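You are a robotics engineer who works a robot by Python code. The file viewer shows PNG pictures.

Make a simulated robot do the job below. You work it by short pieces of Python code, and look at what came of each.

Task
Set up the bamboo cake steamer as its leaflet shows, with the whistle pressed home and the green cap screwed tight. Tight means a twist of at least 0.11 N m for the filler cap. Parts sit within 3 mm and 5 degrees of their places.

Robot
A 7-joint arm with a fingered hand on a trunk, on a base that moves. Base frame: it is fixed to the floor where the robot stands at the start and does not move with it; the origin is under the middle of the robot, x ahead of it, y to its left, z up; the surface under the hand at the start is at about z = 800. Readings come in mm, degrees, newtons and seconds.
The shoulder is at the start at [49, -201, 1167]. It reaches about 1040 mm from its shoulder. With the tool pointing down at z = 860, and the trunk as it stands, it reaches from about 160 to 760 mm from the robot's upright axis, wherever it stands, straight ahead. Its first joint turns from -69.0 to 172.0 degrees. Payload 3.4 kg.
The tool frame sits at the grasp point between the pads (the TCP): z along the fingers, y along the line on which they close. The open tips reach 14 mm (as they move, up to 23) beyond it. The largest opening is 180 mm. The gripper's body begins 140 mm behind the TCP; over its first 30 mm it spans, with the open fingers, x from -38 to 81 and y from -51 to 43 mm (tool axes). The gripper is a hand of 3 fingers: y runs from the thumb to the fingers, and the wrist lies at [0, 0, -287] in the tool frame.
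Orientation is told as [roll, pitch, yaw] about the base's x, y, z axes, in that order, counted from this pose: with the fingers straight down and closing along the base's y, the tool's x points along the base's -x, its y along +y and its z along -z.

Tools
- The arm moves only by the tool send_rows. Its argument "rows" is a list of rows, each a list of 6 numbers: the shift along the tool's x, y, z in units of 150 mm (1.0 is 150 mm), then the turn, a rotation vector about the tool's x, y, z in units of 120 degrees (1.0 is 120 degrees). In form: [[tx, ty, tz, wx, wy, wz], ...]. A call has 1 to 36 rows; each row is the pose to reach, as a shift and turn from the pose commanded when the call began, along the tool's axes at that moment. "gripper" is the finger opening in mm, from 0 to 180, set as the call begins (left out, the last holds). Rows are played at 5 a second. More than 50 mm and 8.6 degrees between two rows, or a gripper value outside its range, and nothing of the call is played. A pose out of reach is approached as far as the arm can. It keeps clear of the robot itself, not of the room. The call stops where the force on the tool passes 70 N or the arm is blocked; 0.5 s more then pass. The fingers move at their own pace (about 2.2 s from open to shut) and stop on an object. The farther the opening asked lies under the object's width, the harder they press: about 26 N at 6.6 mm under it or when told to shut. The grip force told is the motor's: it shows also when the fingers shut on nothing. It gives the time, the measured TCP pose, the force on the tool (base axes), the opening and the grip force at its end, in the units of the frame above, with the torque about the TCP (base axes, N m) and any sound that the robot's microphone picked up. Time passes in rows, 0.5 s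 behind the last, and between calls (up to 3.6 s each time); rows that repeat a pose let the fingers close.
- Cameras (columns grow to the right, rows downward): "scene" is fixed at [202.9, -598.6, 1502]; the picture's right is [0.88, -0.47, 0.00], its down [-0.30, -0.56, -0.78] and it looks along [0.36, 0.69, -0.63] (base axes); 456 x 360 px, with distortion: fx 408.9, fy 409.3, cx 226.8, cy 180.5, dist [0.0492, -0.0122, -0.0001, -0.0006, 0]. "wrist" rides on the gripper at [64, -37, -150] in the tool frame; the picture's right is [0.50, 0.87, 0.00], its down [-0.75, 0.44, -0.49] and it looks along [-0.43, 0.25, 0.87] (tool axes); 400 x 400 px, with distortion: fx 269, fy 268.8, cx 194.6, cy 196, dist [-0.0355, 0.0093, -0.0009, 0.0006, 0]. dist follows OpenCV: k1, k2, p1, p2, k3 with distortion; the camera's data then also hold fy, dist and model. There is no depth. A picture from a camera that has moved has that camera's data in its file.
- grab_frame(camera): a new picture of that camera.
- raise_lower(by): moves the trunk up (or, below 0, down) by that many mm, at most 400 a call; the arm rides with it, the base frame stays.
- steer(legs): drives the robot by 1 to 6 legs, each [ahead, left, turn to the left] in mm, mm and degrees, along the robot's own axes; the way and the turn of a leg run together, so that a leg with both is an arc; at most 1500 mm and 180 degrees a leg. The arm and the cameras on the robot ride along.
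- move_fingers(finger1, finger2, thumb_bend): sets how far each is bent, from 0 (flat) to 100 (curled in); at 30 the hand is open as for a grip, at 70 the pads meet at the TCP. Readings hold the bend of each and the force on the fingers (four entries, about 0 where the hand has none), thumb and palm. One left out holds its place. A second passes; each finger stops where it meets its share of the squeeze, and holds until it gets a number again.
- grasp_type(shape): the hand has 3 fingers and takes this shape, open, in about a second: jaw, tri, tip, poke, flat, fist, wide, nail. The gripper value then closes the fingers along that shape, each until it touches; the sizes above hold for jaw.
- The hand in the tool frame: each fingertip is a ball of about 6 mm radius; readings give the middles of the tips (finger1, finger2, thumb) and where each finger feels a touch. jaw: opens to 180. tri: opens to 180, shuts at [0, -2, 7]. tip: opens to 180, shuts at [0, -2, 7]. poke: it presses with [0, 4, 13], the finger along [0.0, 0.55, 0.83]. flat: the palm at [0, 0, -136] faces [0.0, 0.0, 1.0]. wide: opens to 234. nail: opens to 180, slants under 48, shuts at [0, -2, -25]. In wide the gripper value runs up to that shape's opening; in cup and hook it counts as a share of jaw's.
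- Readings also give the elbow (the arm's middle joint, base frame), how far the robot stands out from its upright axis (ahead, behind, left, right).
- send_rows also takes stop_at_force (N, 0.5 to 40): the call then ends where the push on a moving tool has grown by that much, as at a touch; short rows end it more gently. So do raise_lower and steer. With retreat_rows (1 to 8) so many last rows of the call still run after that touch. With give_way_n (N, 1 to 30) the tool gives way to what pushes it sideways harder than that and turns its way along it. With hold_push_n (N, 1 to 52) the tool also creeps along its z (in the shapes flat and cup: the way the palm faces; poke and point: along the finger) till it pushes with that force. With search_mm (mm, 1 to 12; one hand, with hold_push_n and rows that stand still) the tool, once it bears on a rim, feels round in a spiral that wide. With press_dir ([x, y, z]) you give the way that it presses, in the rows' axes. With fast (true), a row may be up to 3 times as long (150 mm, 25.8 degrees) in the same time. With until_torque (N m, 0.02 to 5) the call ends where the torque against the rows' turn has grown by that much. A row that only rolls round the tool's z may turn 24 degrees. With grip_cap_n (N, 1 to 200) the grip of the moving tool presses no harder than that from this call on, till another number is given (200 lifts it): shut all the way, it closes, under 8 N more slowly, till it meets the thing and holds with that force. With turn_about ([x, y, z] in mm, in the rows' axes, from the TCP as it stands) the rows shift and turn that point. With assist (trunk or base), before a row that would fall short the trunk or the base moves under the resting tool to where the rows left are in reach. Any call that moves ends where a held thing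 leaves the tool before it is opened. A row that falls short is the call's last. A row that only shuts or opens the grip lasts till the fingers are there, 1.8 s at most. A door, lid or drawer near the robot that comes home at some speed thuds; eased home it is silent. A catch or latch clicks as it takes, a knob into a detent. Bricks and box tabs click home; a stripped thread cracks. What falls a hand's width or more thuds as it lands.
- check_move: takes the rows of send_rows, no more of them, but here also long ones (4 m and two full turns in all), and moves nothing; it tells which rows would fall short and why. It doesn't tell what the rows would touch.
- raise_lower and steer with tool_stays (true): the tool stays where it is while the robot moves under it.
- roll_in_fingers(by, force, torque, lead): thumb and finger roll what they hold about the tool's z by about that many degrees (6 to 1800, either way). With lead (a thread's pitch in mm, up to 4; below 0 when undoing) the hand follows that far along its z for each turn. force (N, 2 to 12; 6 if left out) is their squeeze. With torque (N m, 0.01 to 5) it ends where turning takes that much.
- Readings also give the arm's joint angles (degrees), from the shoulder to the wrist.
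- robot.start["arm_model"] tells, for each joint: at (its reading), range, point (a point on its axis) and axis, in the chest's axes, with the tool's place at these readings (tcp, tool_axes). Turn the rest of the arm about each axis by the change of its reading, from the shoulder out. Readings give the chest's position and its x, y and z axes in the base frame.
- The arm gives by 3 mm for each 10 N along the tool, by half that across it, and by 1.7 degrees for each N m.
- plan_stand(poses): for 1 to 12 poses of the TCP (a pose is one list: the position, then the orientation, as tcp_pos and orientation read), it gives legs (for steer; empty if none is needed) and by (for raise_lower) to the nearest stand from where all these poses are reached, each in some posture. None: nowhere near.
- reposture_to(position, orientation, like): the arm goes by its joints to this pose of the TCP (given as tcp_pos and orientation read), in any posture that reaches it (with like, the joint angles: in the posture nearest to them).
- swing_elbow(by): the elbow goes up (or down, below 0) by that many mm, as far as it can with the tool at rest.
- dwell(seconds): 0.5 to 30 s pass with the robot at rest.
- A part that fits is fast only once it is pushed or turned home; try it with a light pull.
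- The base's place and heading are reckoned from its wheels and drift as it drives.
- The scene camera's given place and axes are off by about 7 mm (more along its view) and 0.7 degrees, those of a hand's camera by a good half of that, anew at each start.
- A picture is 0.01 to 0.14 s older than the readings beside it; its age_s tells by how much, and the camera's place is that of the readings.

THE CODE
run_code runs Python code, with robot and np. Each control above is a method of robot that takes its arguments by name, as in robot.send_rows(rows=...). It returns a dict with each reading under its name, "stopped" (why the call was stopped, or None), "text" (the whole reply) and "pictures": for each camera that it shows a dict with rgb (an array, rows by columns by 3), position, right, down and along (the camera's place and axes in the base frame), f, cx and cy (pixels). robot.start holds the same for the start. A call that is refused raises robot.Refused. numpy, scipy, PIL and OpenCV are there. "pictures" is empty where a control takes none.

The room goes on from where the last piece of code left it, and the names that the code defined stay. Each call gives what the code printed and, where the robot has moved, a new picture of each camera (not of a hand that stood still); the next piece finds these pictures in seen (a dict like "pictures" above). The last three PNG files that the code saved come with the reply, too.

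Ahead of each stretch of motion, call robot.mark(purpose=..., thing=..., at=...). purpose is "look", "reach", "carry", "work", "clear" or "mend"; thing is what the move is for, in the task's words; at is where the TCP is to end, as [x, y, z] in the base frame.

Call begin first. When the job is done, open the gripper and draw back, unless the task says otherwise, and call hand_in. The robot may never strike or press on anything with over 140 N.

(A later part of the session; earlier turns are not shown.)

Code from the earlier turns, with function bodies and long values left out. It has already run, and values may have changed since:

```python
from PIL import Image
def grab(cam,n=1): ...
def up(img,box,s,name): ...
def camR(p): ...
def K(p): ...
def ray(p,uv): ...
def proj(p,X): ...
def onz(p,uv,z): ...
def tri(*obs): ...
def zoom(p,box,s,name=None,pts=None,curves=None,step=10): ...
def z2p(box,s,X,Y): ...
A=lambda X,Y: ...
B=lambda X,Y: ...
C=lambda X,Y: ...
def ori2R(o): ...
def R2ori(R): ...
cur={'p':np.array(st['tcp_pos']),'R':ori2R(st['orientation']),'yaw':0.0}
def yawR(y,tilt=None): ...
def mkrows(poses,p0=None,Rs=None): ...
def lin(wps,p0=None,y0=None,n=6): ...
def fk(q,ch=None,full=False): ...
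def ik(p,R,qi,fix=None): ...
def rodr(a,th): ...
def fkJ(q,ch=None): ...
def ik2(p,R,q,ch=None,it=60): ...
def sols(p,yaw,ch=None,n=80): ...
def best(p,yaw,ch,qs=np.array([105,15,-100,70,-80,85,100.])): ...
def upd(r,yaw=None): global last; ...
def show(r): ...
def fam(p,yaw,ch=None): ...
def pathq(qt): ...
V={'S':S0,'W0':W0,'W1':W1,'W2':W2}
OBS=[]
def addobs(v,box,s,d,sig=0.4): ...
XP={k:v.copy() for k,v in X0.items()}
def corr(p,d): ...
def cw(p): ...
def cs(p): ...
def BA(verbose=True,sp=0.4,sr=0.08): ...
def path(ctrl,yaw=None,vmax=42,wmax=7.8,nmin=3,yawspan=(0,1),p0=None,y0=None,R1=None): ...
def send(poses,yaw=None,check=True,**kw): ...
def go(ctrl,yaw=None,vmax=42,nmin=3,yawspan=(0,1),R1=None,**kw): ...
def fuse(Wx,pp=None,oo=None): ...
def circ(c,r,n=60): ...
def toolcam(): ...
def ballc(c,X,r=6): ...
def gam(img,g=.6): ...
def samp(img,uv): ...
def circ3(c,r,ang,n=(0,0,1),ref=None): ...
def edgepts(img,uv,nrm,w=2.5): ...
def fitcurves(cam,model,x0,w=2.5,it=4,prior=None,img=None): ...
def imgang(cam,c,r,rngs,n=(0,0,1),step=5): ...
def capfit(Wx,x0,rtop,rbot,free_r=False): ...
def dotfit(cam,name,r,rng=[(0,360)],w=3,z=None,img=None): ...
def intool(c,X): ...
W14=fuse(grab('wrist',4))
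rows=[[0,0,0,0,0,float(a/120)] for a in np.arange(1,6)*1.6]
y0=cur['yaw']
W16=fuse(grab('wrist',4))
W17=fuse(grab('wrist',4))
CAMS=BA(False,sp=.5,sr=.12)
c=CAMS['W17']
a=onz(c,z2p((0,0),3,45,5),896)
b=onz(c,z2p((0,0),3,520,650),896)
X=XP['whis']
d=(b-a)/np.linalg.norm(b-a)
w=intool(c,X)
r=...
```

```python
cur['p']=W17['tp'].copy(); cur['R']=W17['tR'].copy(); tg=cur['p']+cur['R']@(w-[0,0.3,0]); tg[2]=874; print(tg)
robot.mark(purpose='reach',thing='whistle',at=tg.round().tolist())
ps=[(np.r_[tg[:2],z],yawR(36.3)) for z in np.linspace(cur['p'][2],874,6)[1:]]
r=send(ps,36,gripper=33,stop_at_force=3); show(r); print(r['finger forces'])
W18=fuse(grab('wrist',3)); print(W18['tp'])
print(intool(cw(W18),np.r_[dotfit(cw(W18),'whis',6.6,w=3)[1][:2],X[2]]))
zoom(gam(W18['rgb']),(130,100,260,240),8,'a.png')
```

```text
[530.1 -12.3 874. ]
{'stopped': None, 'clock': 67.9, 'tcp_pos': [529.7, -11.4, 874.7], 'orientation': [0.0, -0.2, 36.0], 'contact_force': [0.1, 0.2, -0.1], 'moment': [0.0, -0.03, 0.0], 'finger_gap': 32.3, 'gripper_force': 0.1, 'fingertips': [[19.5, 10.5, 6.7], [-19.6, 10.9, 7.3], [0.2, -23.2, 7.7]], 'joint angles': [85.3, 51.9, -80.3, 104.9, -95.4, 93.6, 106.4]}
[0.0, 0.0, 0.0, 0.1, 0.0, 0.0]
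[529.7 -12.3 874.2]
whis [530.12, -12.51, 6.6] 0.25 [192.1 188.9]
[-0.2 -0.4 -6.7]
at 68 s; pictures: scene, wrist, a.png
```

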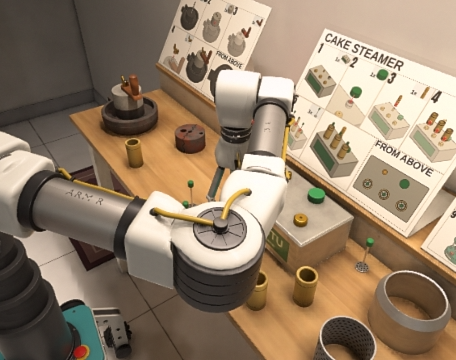

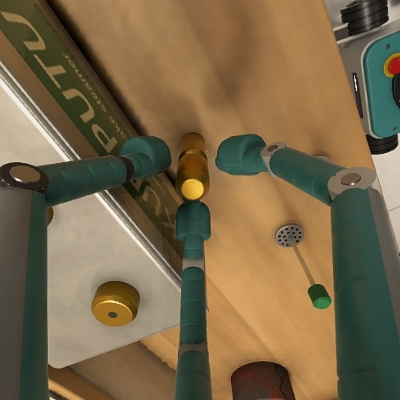

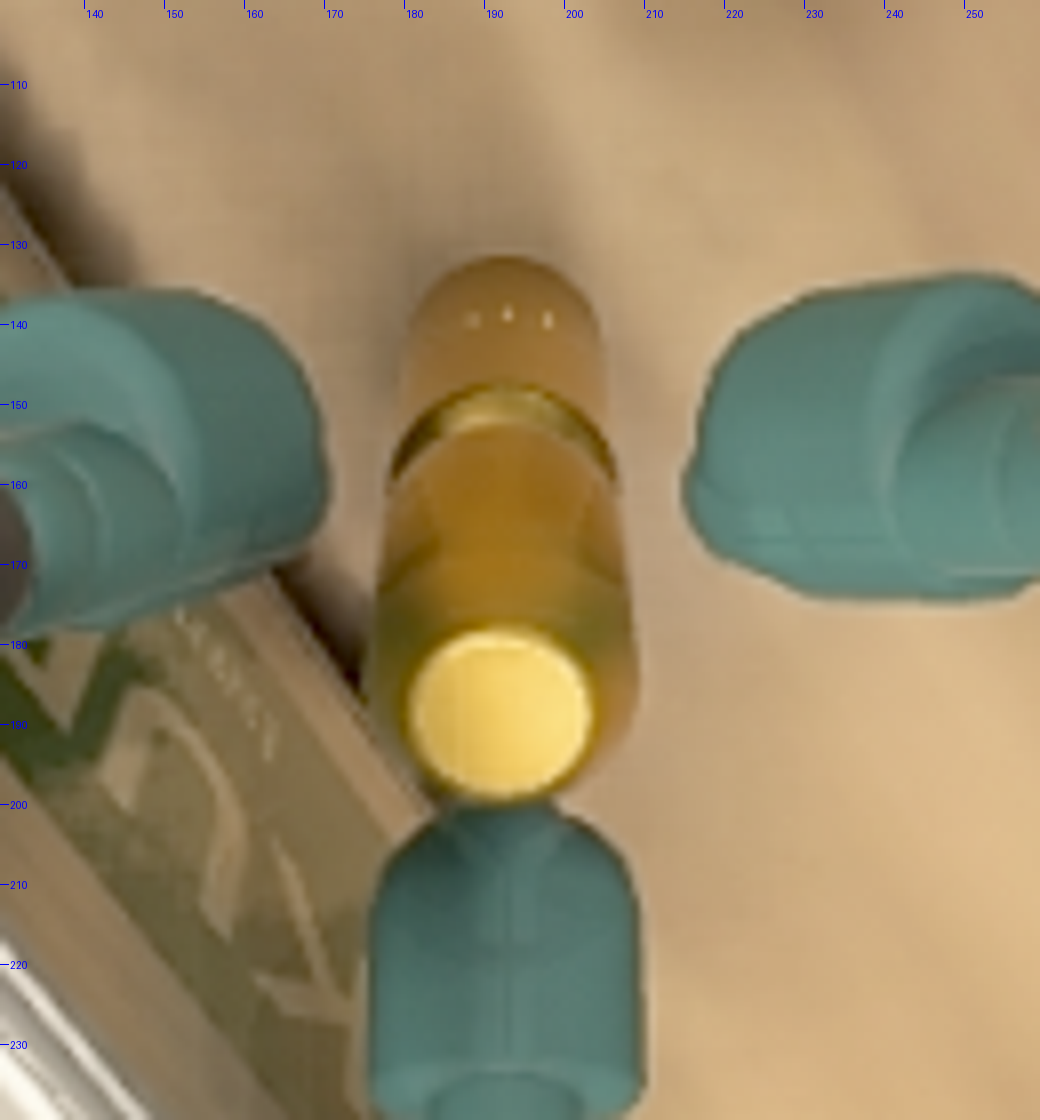

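```python
robot.mark(purpose='reach',thing='whistle',at=[530,-12,874])
r=robot.send_rows(rows=[[0,0,0,0,0,0]]*3,gripper=8,grip_cap_n=14); upd(r); show(r); print(r.get('touch'),r['finger forces'])
W19=fuse(grab('wrist',3))
if r['gripper_force']>8 and 14<r['finger_gap']<23:
    cur['p']=(W18['tp']+W19['tp'])/2; cur['R']=W19['tR']; X=XP['spig']
    robot.mark(purpose='carry',thing='whistle',at=[round(X[0]),round(X[1]),1024])
    p=cur['p']
    r=go([(p[0]-2,p[1],1030),(X[0]-30,X[1]-4,1045),(X[0],X[1],1024)],yaw=36,vmax=36); print(r.get('touch'),r['finger forces'])
    W20=fuse(grab('wrist',4)); print(W20['tp'],R2ori(W20['tR']))
    zoom(W20,(0,0,400,400),3,'a.png',pts=proj(cw(W20),np.array(list(XP.values()))),step=20)
    M=Image.new('RGB',(1260,1080)); M.paste(zoom(gam(W19['rgb']),(158,95,228,215),9),(0,0)); M.paste(zoom(gam(W20['rgb']),(158,95,228,215),9),(630,0)); M.save('b.png')
```

```text
{'stopped': None, 'clock': 69.1, 'tcp_pos': [529.9, -11.2, 874.5], 'orientation': [0.0, -0.2, 36.0], 'contact_force': [-0.2, -0.5, 0.4], 'moment': [0.03, -0.02, -0.01], 'finger_gap': 18.7, 'gripper_force': 14.5, 'fingertips': [[12.4, 7.4, 7.5], [-11.6, 7.4, 6.9], [-0.7, -13.7, 5.9]], 'joint angles': [85.2, 51.9, -80.3, 104.9, -95.4, 93.6, 106.4]}
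[[9.3, 4.6, 7.2], [-8.4, 4.7, 7.4], [0.9, -10.4, 6.0]] [11.8, 12.2, 0.0, 0.0, 12.6, 0.0]
11 rows
{'stopped': None, 'clock': 71.8, 'tcp_pos': [682.7, 7.7, 1024.9], 'orientation': [-0.1, 0.2, 36.1], 'contact_force': [-0.4, 0.8, -0.5], 'moment': [-0.01, 0.0, 0.02], 'finger_gap': 18.7, 'gripper_force': 14.3, 'fingertips': [[12.4, 7.4, 7.5], [-11.6, 7.4, 6.9], [-0.7, -13.7, 5.9]], 'joint angles': [105.2, 33.2, -85.8, 66.7, -86.4, 102.5, 88.2]}
[[8.6, 4.8, 8.0], [-9.0, 5.0, 7.2], [-0.4, -11.1, 5.9]] [11.6, 12.5, 0.1, 0.0, 13.2, 0.0]
[ 682.6    7.7 1024.6] [-0.1  0.3 36.1]
at 72 s; pictures: scene, wrist, a.png, b.png
```

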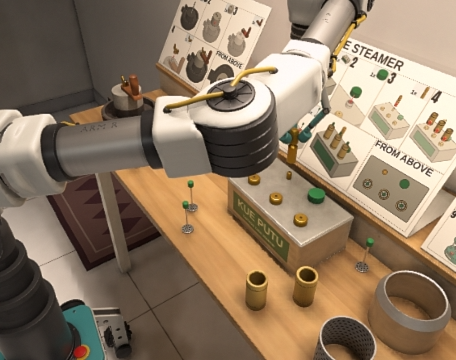

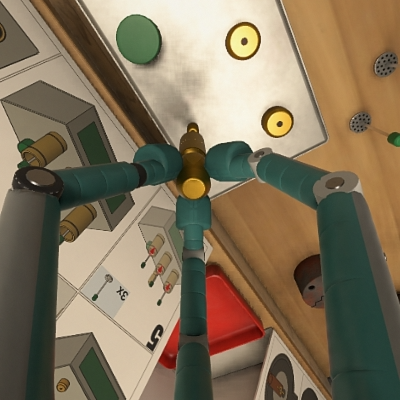

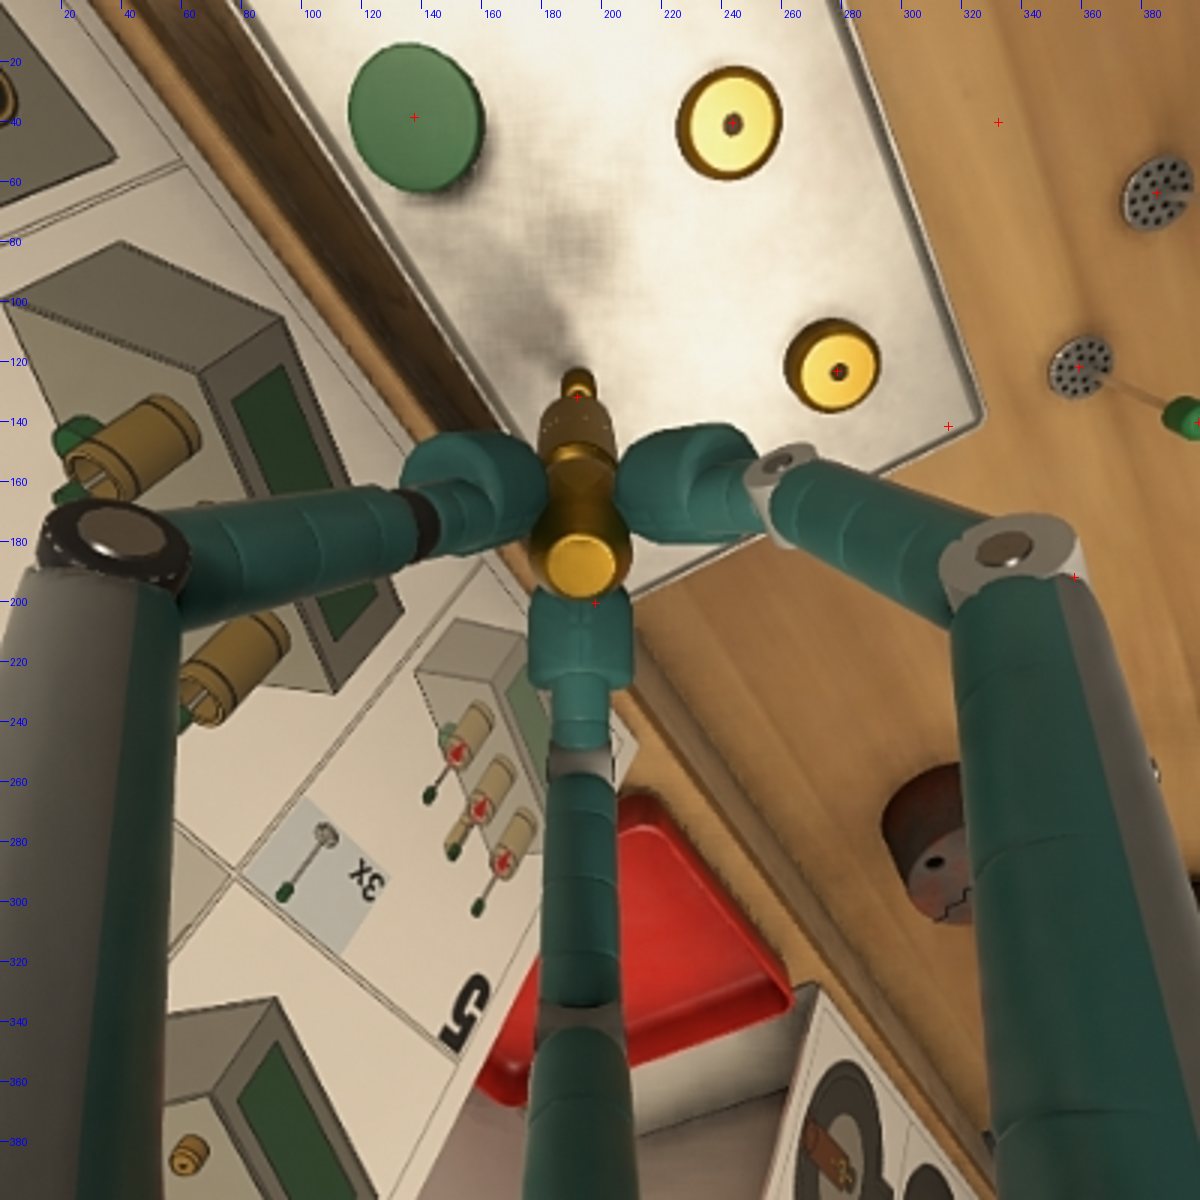

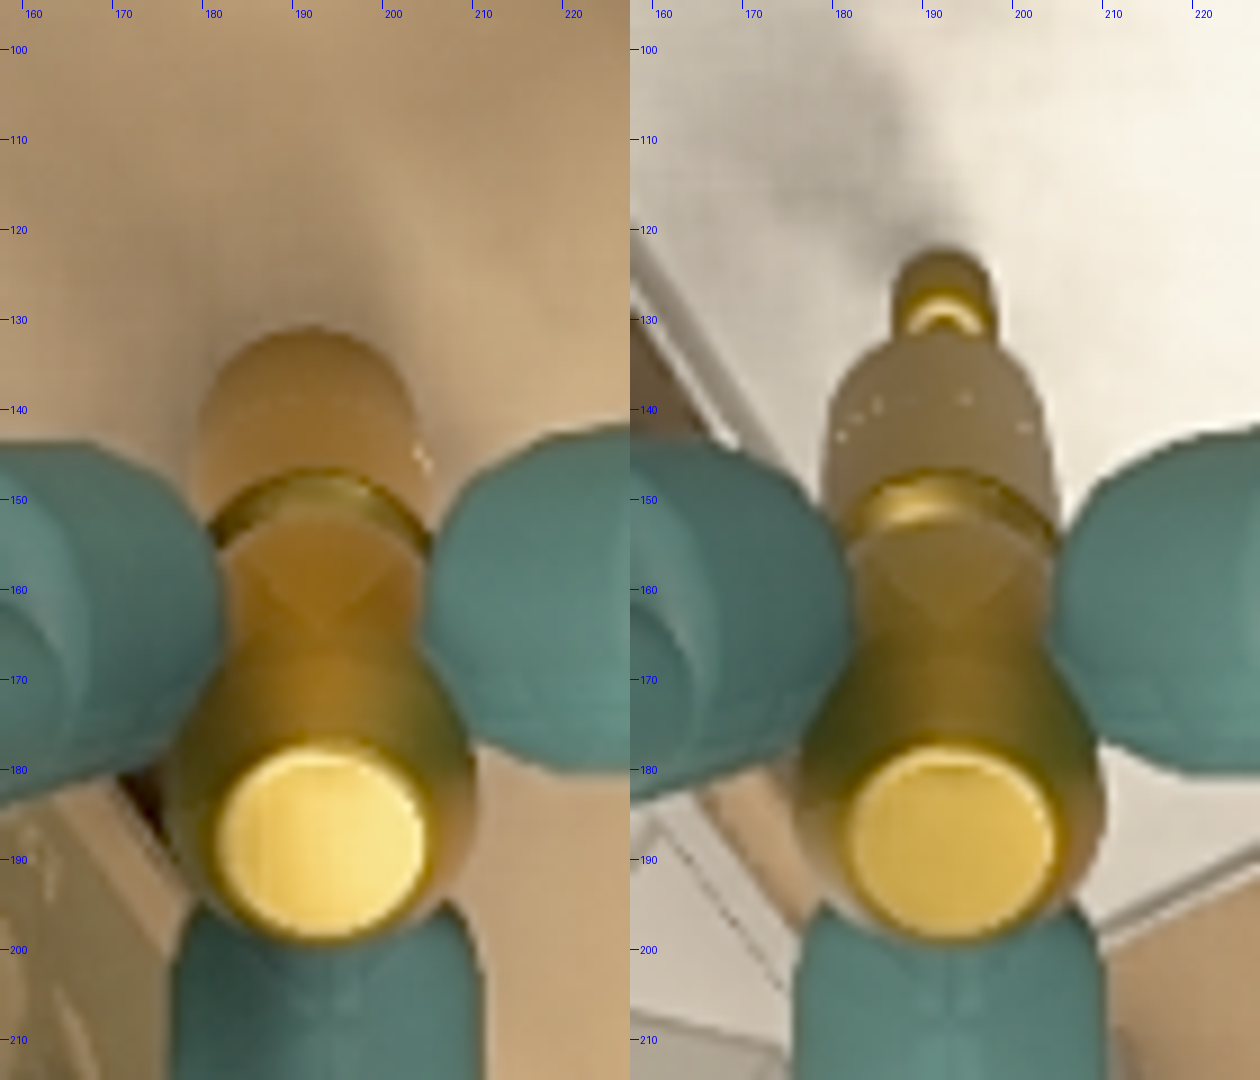

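```python
V['W20']=W20
for k,rr in(('nozM',2.85),('nozL',2.85)): OBS.append(('W20',k,dotfit(cw(W20),k,rr,w=2.5)[0],.2))
addobs('W20',(0,0),3,{'d3':(1080,367),'d2':(1158,193)},.6)
CAMS=BA(False,sp=.5,sr=.12); c=CAMS['W20']; tc=toolcam()
def tcirc(Wx,c0,r,rng,w=2.5,fixr=True,img=None):
    a=imgang(tc,c0,r,rng)
    x,e,E=fitcurves(tc,lambda x,da:[circ3([x[0],x[1],c0[2]],x[2],a+da)],[c0[0],c0[1],r],w=w,img=gam(Wx['rgb']) if img is None else img,prior=(lambda x:[(x[2]-r)/.02]) if fixr else None)
    return np.array([x[0],x[1],c0[2]]),round(x[2],2),round(e,2)
print('W18 bottom',tcirc(W18,np.array([0,0,74.2]),10,[(-170,-10)],fixr=False), intool(cw(W18),np.r_[530.1,-12.4,800]))
print('W19 bottom',tcirc(W19,np.array([0,0,74.2]),10,[(-170,-10)]))
for rg in([(-180,-125),(-55,0)],): b=tcirc(W20,np.array([0,0,74.2]),10,rg); print('W20 bottom',b)
t=tcirc(W20,np.array([0,0,-6.7]),6.6,[(0,360)],fixr=False); print('top',t)
s=intool(c,XP['spig']); print('spigot top in tool',s,'base',intool(c,np.r_[XP['spig'][:2],896]),XP['spig'])
zoom(gam(W20['rgb']),(168,112,218,162),20,'b.png',curves=[proj(tc,circ(b[0],10)),proj(c,circ(XP['spig'],2.8)),proj(c,circ(np.r_[XP['spig'][:2],896],6))])
```

```text
nozM [612.34, -45.85, 2.77] 0.09 [243.9  41.1]
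nozL [603.2, 33.54, 2.82] 0.09 [279.3 123.6]
cost 18.9 n 139 {'mount': [-0.32, -2.21, 4.52, 0.08, -0.58, 0.12], 'scene': [-0.57, -0.56, 7.86, -0.14, 0.28, 0.5], 'drift': [0.72, 1.59, 0.11]} sd [0.42, 0.61, 0.85, 0.09, 0.09, 0.1]
W18 bottom (array([ 0.1, -0.3, 74.2]), np.float64(10.54), 0.1) [-0.  -0.3 74.2]
W19 bottom (array([ 0.7, -1.3, 74.2]), np.float64(10.01), 0.19)
W20 bottom (array([ 0.7, -1.5, 74.2]), np.float64(10.01), 0.2)
top (array([ 0.6, -0.1, -6.7]), np.float64(6.71), 0.28)
spigot top in tool [ -0.2  -0.1 108.8] base [ -0.3  -0.  128.5] [682.8   6.9 915.7]
at 72 s; pictures: b.png
```

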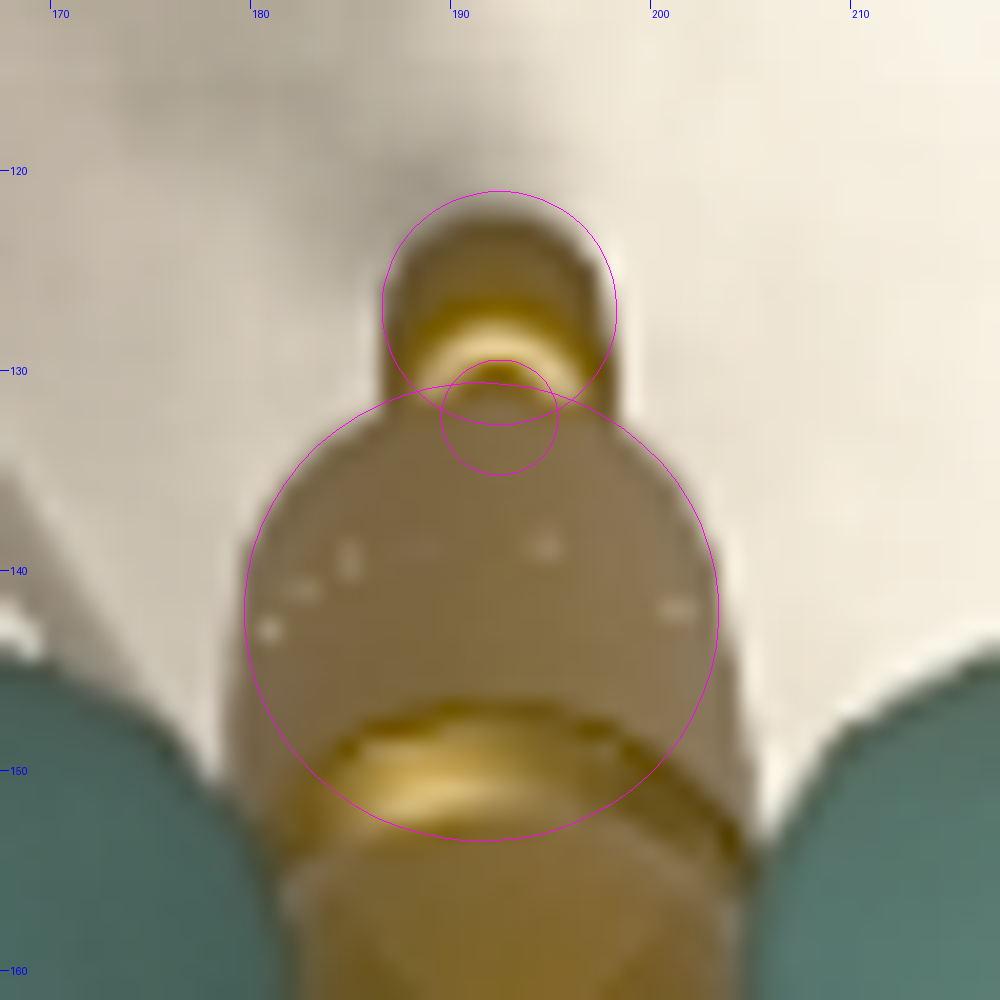

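```python
cur['p']=W20['tp'].copy(); cur['R']=W20['tR'].copy()
tg=cur['p']+cur['R']@(s-np.array([0.2,-1.2,74.2])); print(tg)
robot.mark(purpose='carry',thing='whistle',at=[round(tg[0]),round(tg[1]),973])
ps=[(np.r_[tg[:2],z],cur['R']) for z in (1018,1010,1002,996,991,987,983,979,975,972,969)]
r=send(ps,36,stop_at_force=6); print(r['text'])
W21=fuse(grab('wrist',4)); print(W21['tp'],R2ori(W21['tR']))
zoom(gam(W21['rgb']),(158,95,228,215),9,'a.png')
S21=grab('scene',4); zoom(S21,(265,125,325,195),14,'b.png')
```

```text
[682.2   8.8 990. ]
clock: 75.2
tcp_pos: [682.8, 8.5, 973.9]
orientation: [-0.2, 0.1, 36.1]
contact_force: [0.3, -1.6, 2.0]
moment: [-0.01, -0.03, 0.01]
finger_gap: 19.3
gripper_force: 14.0
shape: jaw
bend: [67.0, 67.0, 65.0]
finger forces: [12.9, 12.2, 0.1, 0.0, 15.2, 0.1]
fingertips: [[12.1, 5.7, 6.4], [-11.3, 6.2, 6.9], [-0.9, -15.1, 6.5]]
touch: [[8.6, 4.0, 6.0], [-8.6, 4.2, 7.0], [-0.5, -11.8, 6.2]]
joint angles: [101.1, 34.4, -86.6, 69.3, -88.2, 98.3, 89.4]
elbow: [410.0, -213.7, 1212.8]
joints allow a turn about the tool's z of: [80.0, -260.0]
trunk travel left (down, up): [-284.0, 259.0]
robot x, y, heading: [32.5, 173.3, 0.1]
stands out: [740.0, 275.0, 264.0, 471.0]
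chest position: [61.9, 169.9, 1176.6]
chest axes: [[0.9958, 0.0026, -0.0911], [-0.0023, 1.0, 0.0042], [0.0911, -0.0039, 0.9958]]
heard: snap
stopped in row 11: the force on the tool changed by as much as was asked; the commanded pose now lies on the row's line, as far along as the tool got
[682.3   8.8 973.9] [-0.2  0.1 36. ]
at 75 s; pictures: scene, wrist, a.png, b.png
```

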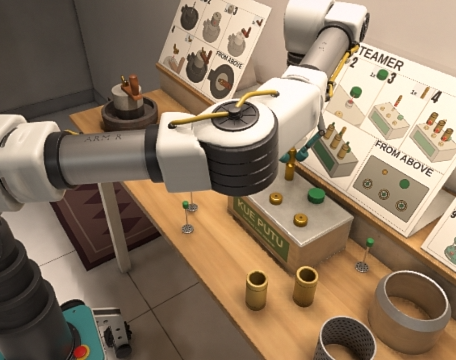

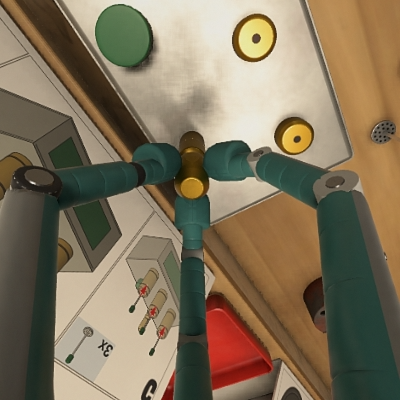

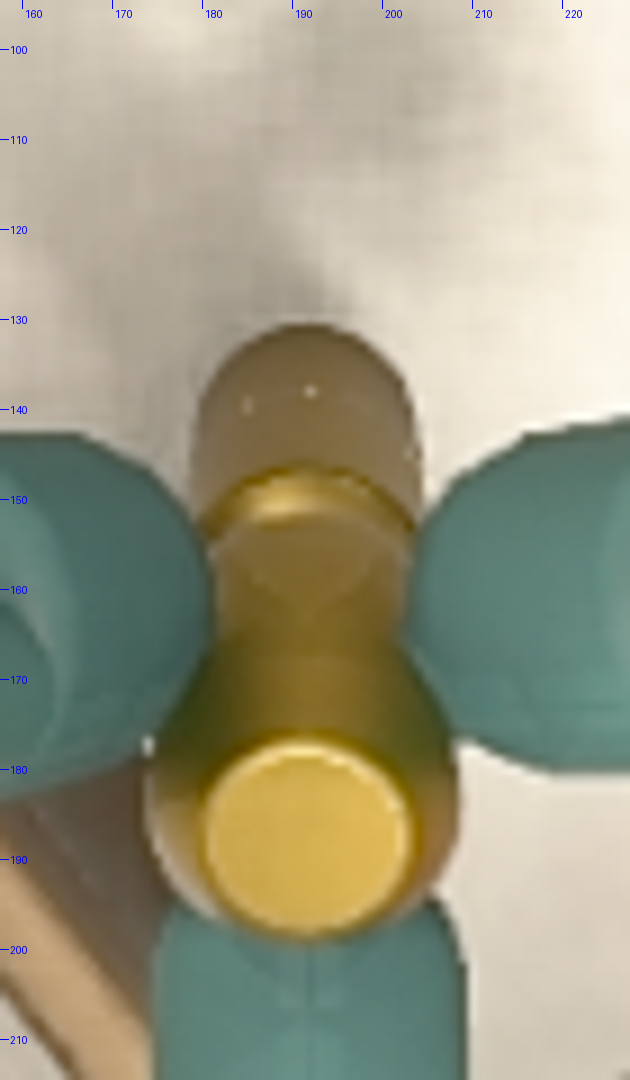

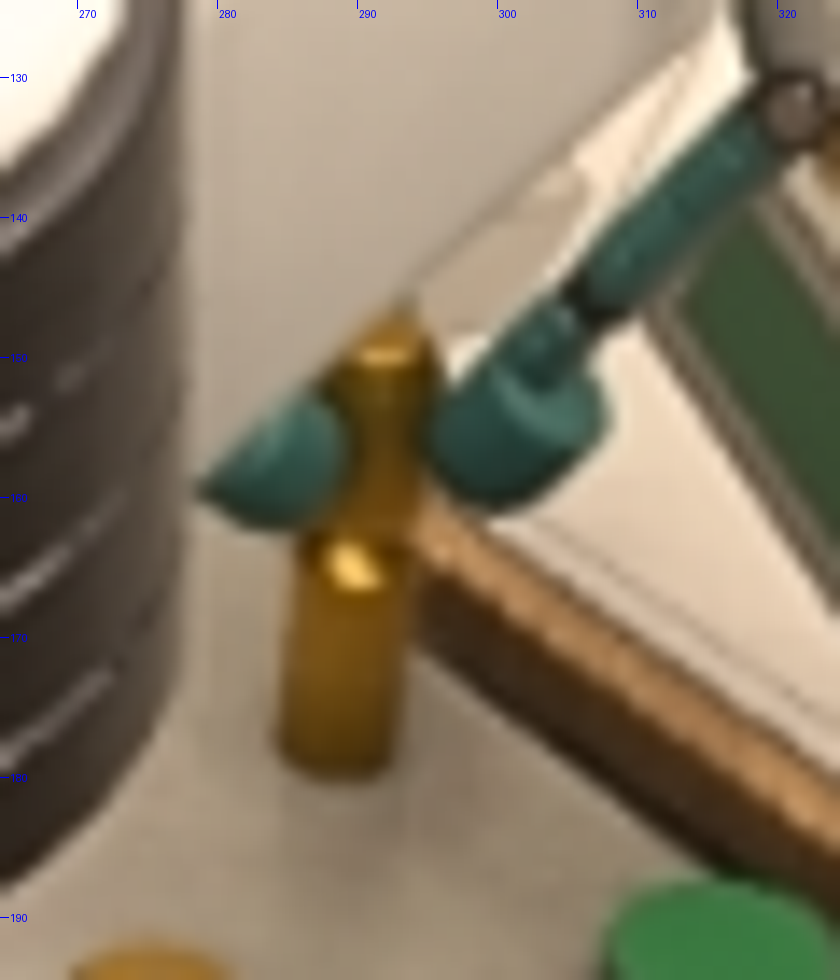

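```python
robot.mark(purpose='work',thing='whistle',at=[682,8,972])
rows=[[0,float(-0.7/150),float(z/150),0,0,0] for z in (1.5,3,4.5,6,7)]
r=robot.send_rows(rows=rows,stop_at_force=13); upd(r); print(r['text'])
W22=fuse(grab('wrist',4)); print(W22['tp'],R2ori(W22['tR']))
t=tcirc(W22,np.array([0,0,-6.7]),6.6,[(0,360)],fixr=False); print('top',t, tcirc(W21,np.array([0,0,-6.7]),6.6,[(0,360)],fixr=False))
S22=grab('scene',4)
M=Image.new('RGB',(1120,980)); M.paste(zoom(S21,(272,130,312,200),14),(0,0)); M.paste(zoom(S22,(272,130,312,200),14,curves=[proj(cs(S22),circ(np.r_[XP['spig'][:2],899],10.3))]),(560,0)); M.save('a.png')
```

```text
clock: 76.3
tcp_pos: [682.1, 8.7, 972.9]
orientation: [-0.2, 0.0, 36.0]
contact_force: [0.9, -0.4, 10.9]
moment: [-0.01, -0.04, 0.01]
finger_gap: 19.9
gripper_force: 13.9
shape: jaw
bend: [67.0, 67.0, 65.0]
finger forces: [12.9, 13.3, 0.0, 0.0, 15.8, 0.0]
fingertips: [[12.1, 5.7, 6.4], [-12.4, 6.0, 5.8], [-0.9, -15.1, 6.5]]
touch: [[8.9, 3.8, 5.7], [-9.0, 4.2, 5.8], [-0.6, -11.6, 5.8]]
joint angles: [100.9, 34.5, -86.5, 69.5, -88.3, 98.1, 89.3]
elbow: [409.4, -217.9, 1213.0]
joints allow a turn about the tool's z of: [80.0, -260.0]
trunk travel left (down, up): [-284.0, 259.0]
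robot x, y, heading: [32.6, 173.3, 0.1]
stands out: [738.0, 275.0, 264.0, 471.0]
chest position: [60.3, 168.9, 1177.0]
chest axes: [[0.9959, 0.0027, -0.0901], [-0.0024, 1.0, 0.0039], [0.0901, -0.0037, 0.9959]]
[682.1   8.4 972.8] [-0.2  0.  36.1]
top (array([-0.1, -1.1, -6.7]), np.float64(6.81), 0.31) (array([ 0.4, -1.1, -6.7]), np.float64(6.76), 0.26)
at 76 s; pictures: scene, wrist, a.png
```

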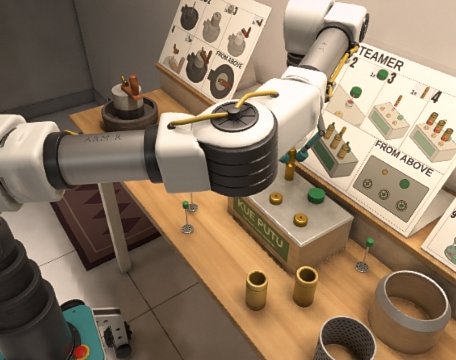

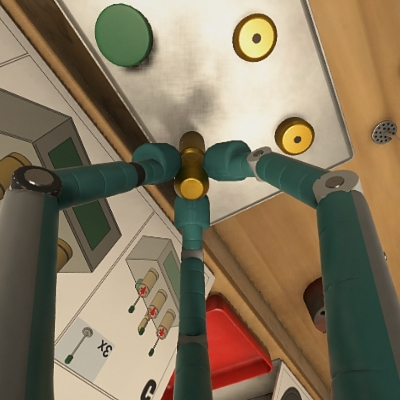

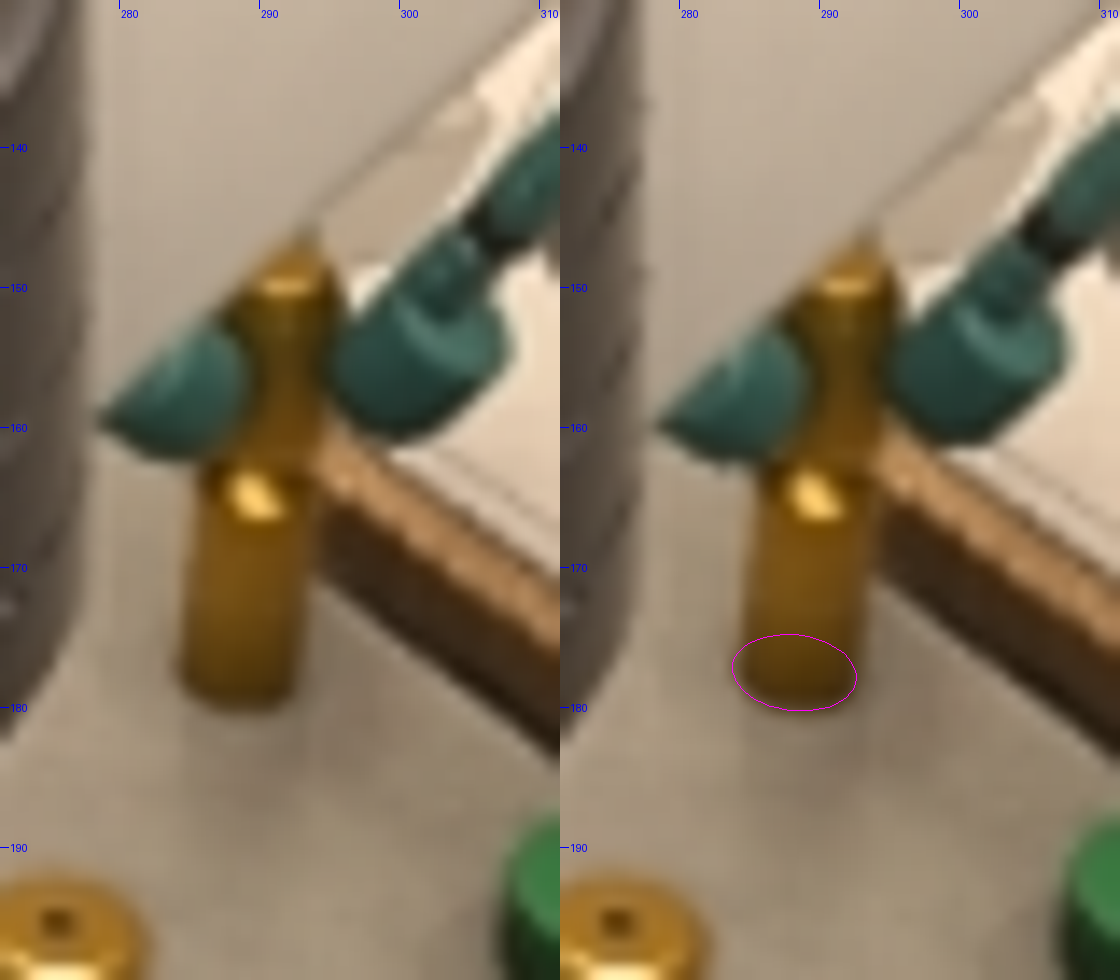

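```python
def basefit(c,name,r,z,rng,w=2.5):
    X=XP[name]; a=imgang(c,np.r_[X[:2],z],r,rng)
    x,e,E=fitcurves(c,lambda x,da:[circ3([X[0],X[1],x[0]],x[1],a+da)],[z,r],w=w,img=gam(c['rgb'])); return x.round(2).tolist(),round(e,2)
print('spig base',basefit(CAMS['W16'],'spig',5.5,899,[(-150,10)]))
print('nozM base',basefit(CAMS['W16'],'nozM',14.5,899,[(-175,-20)]), 'nozL base',basefit(CAMS['W17'],'nozL',14.5,899,[(-160,0)]))
for v in('W6','W7','W20'): print(v,'nozM silhouette',basefit(CAMS[v],'nozM',14.5,909,[(0,360)],w=2))
for v,k in(('W0','tubeA'),('W0','tubeB'),('W1','tubeA'),('W1','tubeC')):
    c=CAMS[v]; print(v,k,'inner',dotfit(c,k,15.5,w=1.5)[1],'outer',dotfit(c,k,21,w=1.5)[1])
zoom(W20,(0,110,110,260),7,'a.png'); zoom(W14,(300,100,400,200),7,'b.png')
```

```text
spig base ([898.26, 5.79], 0.07)
nozM base ([898.85, 14.49], 0.13) nozL base ([898.91, 14.41], 0.11)
W6 nozM silhouette ([906.73, 14.76], 0.35)
W7 nozM silhouette ([908.91, 14.56], 0.37)
W20 nozM silhouette ([906.77, 14.76], 0.39)
tubeA [481.12, -190.89, 15.57] 0.12 [169.1 149. ]
tubeA [480.87, -190.81, 19.81] 0.13 [169.3 148.9]
W0 tubeA inner [ 481.1 -190.9   15.6] outer [ 480.9 -190.8   19.8]
tubeB [569.49, -227.29, 15.44] 0.13 [126.4 181.3]
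tubeB [569.81, -227.35, 20.22] 0.18 [126.3 181.4]
W0 tubeB inner [ 569.5 -227.3   15.4] outer [ 569.8 -227.3   20.2]
tubeA [481.24, -190.53, 15.53] 0.16 [71.2 73.4]
tubeA [481.24, -190.79, 19.9] 0.15 [71.  73.3]
W1 tubeA inner [ 481.2 -190.5   15.5] outer [ 481.2 -190.8   19.9]
tubeC [411.96, 360.51, 15.24] 0.13 [376.2 204.3]
tubeC [411.93, 362.03, 20.38] 0.37 [376.7 204.7]
W1 tubeC inner [412.  360.5  15.2] outer [411.9 362.   20.4]
at 76 s; pictures: a.png, b.png
```

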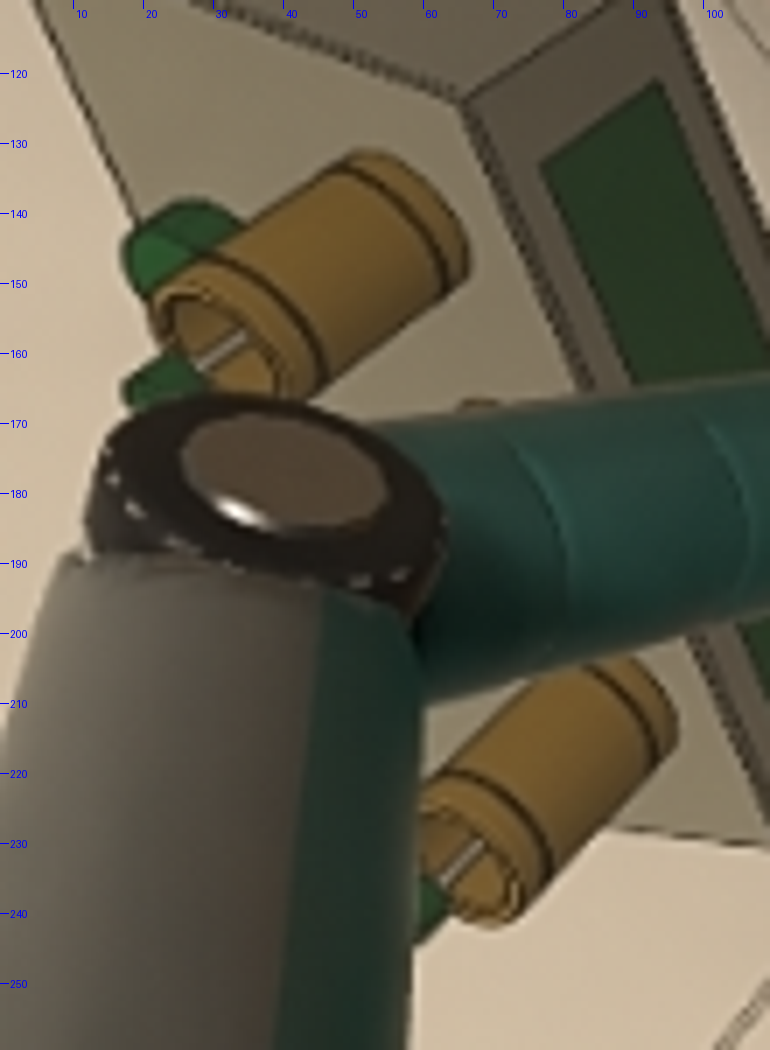

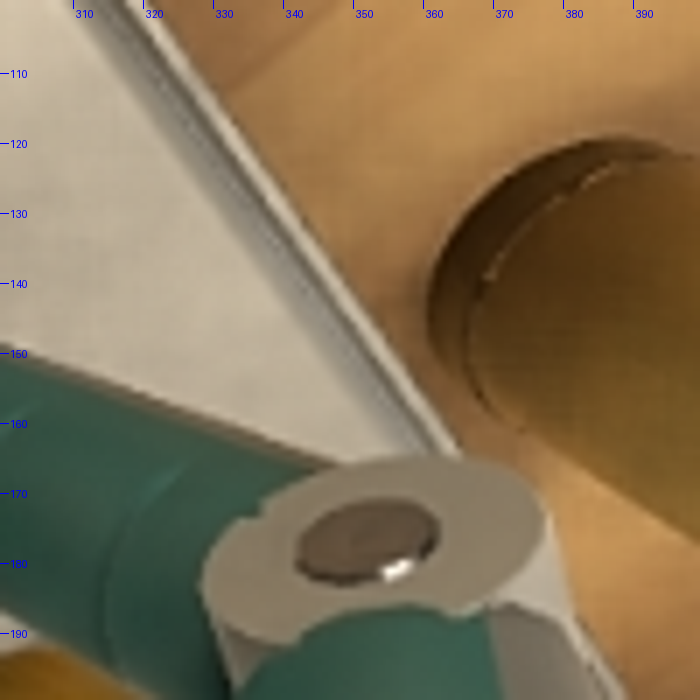

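```python
def setcur(Wx): cur['p']=Wx['tp'].copy(); cur['R']=Wx['tR'].copy()
OBS[:]=[o for o in OBS if not(o[0] in('W0','W1') and o[1].startswith('tube'))]
OBS+= [('W0','tubeA',(169.15,149.0),.3),('W0','tubeB',(126.4,181.3),.3),('W1','tubeA',(71.15,73.4),.3),('W1','tubeC',(376.2,204.3),.3)]
CAMS=BA(False,sp=.5,sr=.12); print({k:XP[k].round(1).tolist() for k in('tubeA','tubeB','tubeC')})
robot.mark(purpose='clear',thing='whistle',at=[682,8,975])
r=robot.send_rows(rows=[[0,0,float(-4/150),0,0,0]],gripper=44); upd(r); show(r)
X=XP['tubeB']; p=cur['p']
robot.mark(purpose='reach',thing='bamboo tube',at=[round(X[0]),round(X[1]),915])
r=go([(p[0],p[1],1050),(X[0],X[1],1030),(X[0],X[1],915)],yaw=-15,yawspan=(.1,1),gripper=58,grip_cap_n=11)
W23=fuse(grab('wrist',4)); print(W23['tp'],R2ori(W23['tR']))
zoom(W23,(0,0,400,400),3,'a.png',pts=proj(cw(W23),np.array(list(XP.values()))),step=20)
uv,x=dotfit(cw(W23),'tubeB',15.5,w=3); print(intool(cw(W23),np.r_[x[:2],X[2]]))
```

```text
cost 19.2 n 139 {'mount': [-0.29, -2.23, 4.54, 0.09, -0.57, 0.12], 'scene': [1.1, -0.91, 8.14, -0.12, 0.37, 0.49], 'drift': [0.63, 2.03, 0.08]} sd [0.42, 0.61, 0.85, 0.09, 0.09, 0.1]
{'tubeA': [481.2, -190.7, 872.3], 'tubeB': [569.4, -227.1, 872.3], 'tubeC': [412.0, 360.9, 872.3]}
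{'stopped': None, 'clock': 77.1, 'tcp_pos': [681.7, 8.7, 969.6], 'orientation': [-0.1, 0.2, 36.1], 'contact_force': [0.4, -0.1, -0.8], 'moment': [0.01, -0.01, 0.0], 'finger_gap': 25.3, 'gripper_force': 0.1, 'fingertips': [[13.4, 8.2, 7.0], [-13.5, 6.9, 6.3], [-0.5, -17.9, 6.3]], 'joint angles': [100.8, 34.4, -86.6, 69.4, -88.3, 98.1, 89.3]}
12 rows
{'stopped': None, 'clock': 80.3, 'tcp_pos': [570.2, -228.3, 915.5], 'orientation': [0.2, 0.1, -14.9], 'contact_force': [-0.4, 1.2, 0.3], 'moment': [0.01, 0.0, -0.01], 'finger_gap': 57.3, 'gripper_force': 0.0, 'fingertips': [[31.0, 17.8, 6.6], [-31.1, 17.7, 7.5], [0.4, -35.0, 7.3]], 'joint angles': [96.2, 69.1, -87.3, 88.8, -89.7, 93.8, 124.7]}
[ 570.  -228.   915.2] [  0.2   0.1 -14.9]
tubeB [569.12, -227.12, 15.67] 0.62 [194.  156.9]
[ 1.   0.5 42.9]
at 80 s; pictures: scene, wrist, a.png
```

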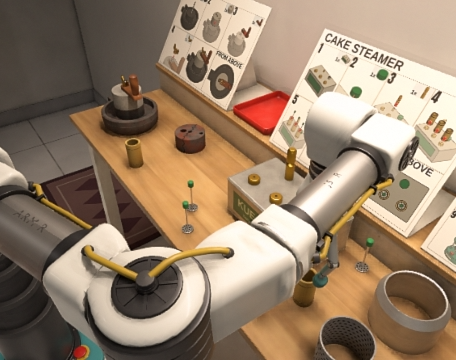

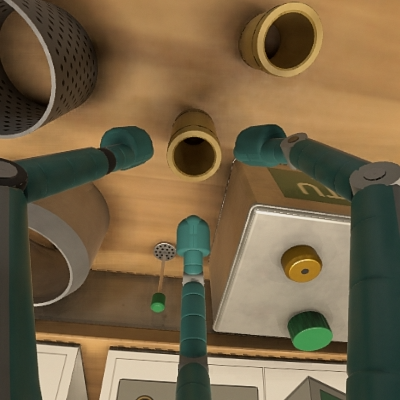

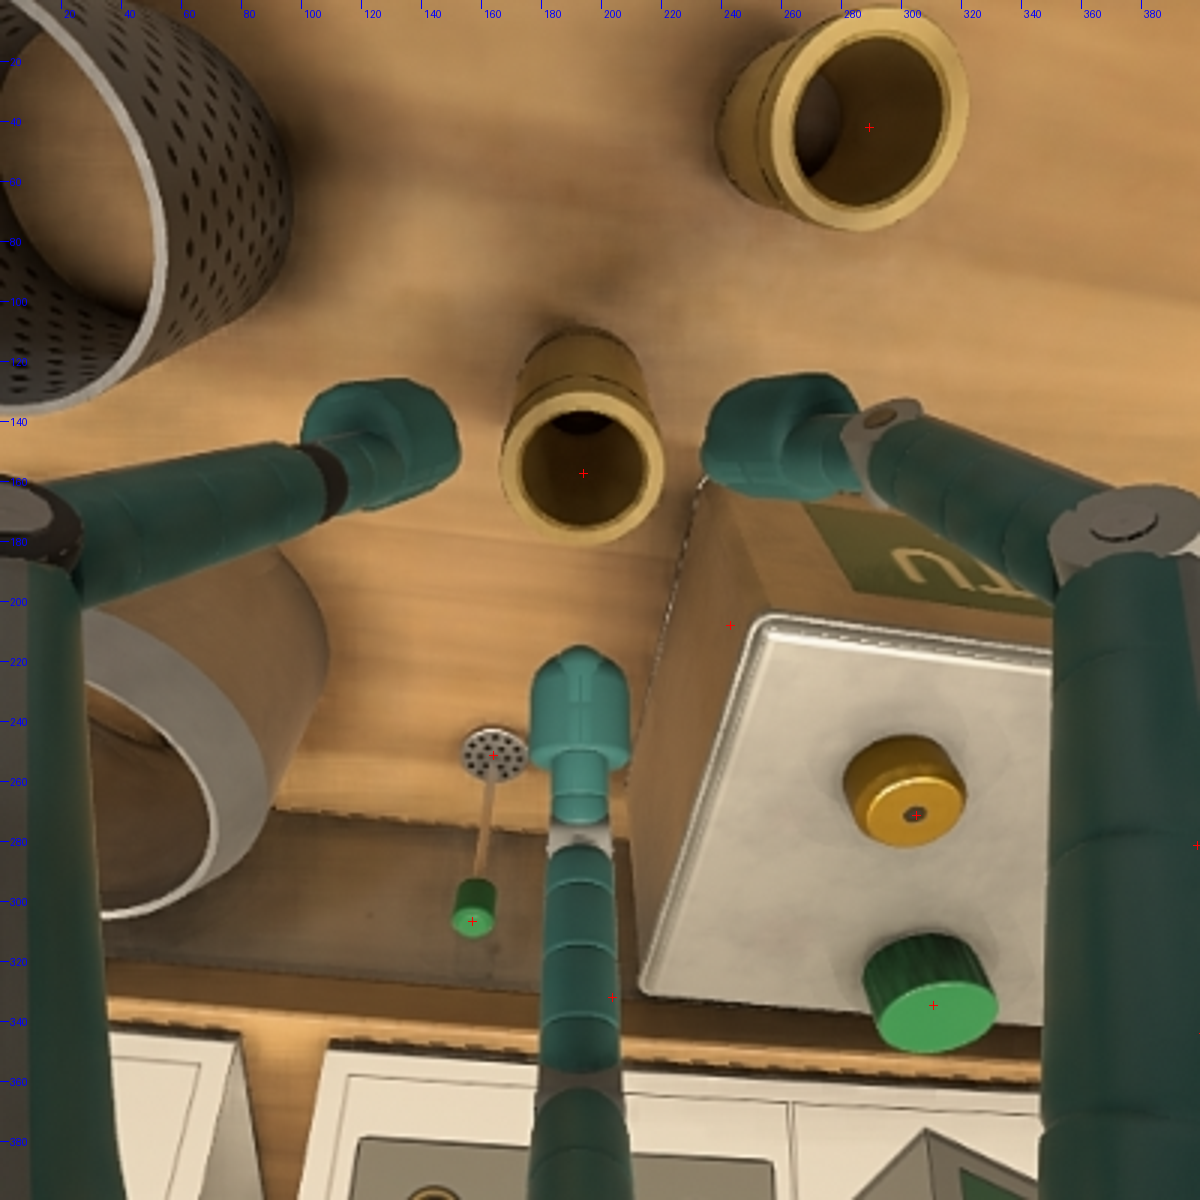

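```python
def tubeobs(v,c,k):
    X=XP[k]; a=np.arange(0,360,8)
    x,e,E=fitcurves(c,lambda x,da:[circ3([x[0],x[1],X[2]],x[2],a+da)],[X[0],X[1],15.5],w=2.5,img=gam(c['rgb']))
    uv=proj(c,[x[0],x[1],X[2]])[0]; print(k,x.round(2).tolist(),round(e,2)); OBS.append((v,k,tuple(uv),.3))
V['W23']=W23; c=cw(W23)
tubeobs('W23',c,'tubeB'); tubeobs('W23',c,'tubeA'); OBS.append(('W23','nozR',dotfit(c,'nozR',2.85)[0],.25))
addobs('W23',(0,0),3,{'d1':(494,755),'k1':(473,922)},.5)
CAMS=BA(False,sp=.5,sr=.12); w=intool(CAMS['W23'],XP['tubeB']); print(w,XP['tubeB'])
setcur(W23); tg=cur['p']+cur['R']@w; tg[2]=863
robot.mark(purpose='reach',thing='bamboo tube',at=tg.round().tolist())
r=go([tg],yaw=-15,vmax=18,gripper=54)
def tubetop(Wx,z):
    return tcirc(Wx,np.array([0,0,z]),15.5,[(0,360)],w=3,fixr=False)
W24=fuse(grab('wrist',3)); zt=W24['tp'][2]-XP['tubeB'][2]; t=tubetop(W24,zt); print(W24['tp'],t,r['finger forces'])
if np.hypot(*t[0][:2])<2 and max(r['finger forces'])<1:
    r=robot.send_rows(rows=[[float(t[0][0]/150),float(t[0][1]/150),0,0,0,0]]*3,gripper=28,grip_cap_n=10); upd(r); show(r); print(r.get('touch'),r['finger forces'])
    W25=fuse(grab('wrist',3)); print(tubetop(W25,zt))
    zoom(gam(W25['rgb']),(135,105,255,235),8,'b.png')
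```

```text
tubeB [568.76, -227.37, 15.26] 0.28
tubeA [480.86, -191.2, 15.21] 0.14
nozR [620.77, -126.04, 2.81] 0.1 [304.5 271. ]
cost 20.1 n 149 {'mount': [-0.26, -2.19, 4.51, 0.08, -0.57, 0.1], 'scene': [0.7, -0.44, 8.11, -0.14, 0.35, 0.49], 'drift': [0.44, 2.02, 0.07]} sd [0.4, 0.6, 0.83, 0.09, 0.09, 0.09]
[ 1.2  0.2 42.9] [ 568.9 -227.1  872.3]
5 rows
{'stopped': None, 'clock': 81.8, 'tcp_pos': [569.2, -227.8, 863.5], 'orientation': [-0.3, -0.2, -14.9], 'contact_force': [0.0, -0.8, -0.1], 'moment': [-0.02, 0.01, -0.01], 'finger_gap': 54.0, 'gripper_force': 0.1, 'fingertips': [[28.0, 16.2, 7.0], [-27.6, 15.8, 6.4], [-0.4, -32.9, 7.5]], 'joint angles': [91.4, 69.2, -88.5, 89.4, -92.0, 88.1, 125.2]}
[ 568.9 -227.6  863.4] (array([ 0.6,  0.2, -9. ]), np.float64(15.23), 0.15) [0.1, 0.1, 0.1, 0.1, 0.0, 0.0]
{'stopped': None, 'clock': 82.9, 'tcp_pos': [569.2, -226.2, 862.5], 'orientation': [-0.3, -0.2, -14.9], 'contact_force': [-0.4, 0.7, -0.1], 'moment': [-0.02, 0.02, 0.02], 'finger_gap': 39.0, 'gripper_force': 10.2, 'fingertips': [[20.9, 12.1, 5.9], [-20.9, 11.7, 7.0], [0.0, -23.2, 6.5]], 'joint angles': [91.3, 69.2, -88.6, 89.5, -92.0, 88.0, 125.4]}
[[17.5, 10.4, 5.8], [-16.9, 9.8, 6.8], [-0.1, -19.4, 6.0]] [8.1, 8.2, 0.0, 0.0, 8.2, 0.1]
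(array([-0.1,  0.7, -9. ]), np.float64(15.32), 0.15)
at 83 s; pictures: scene, wrist, b.png
```

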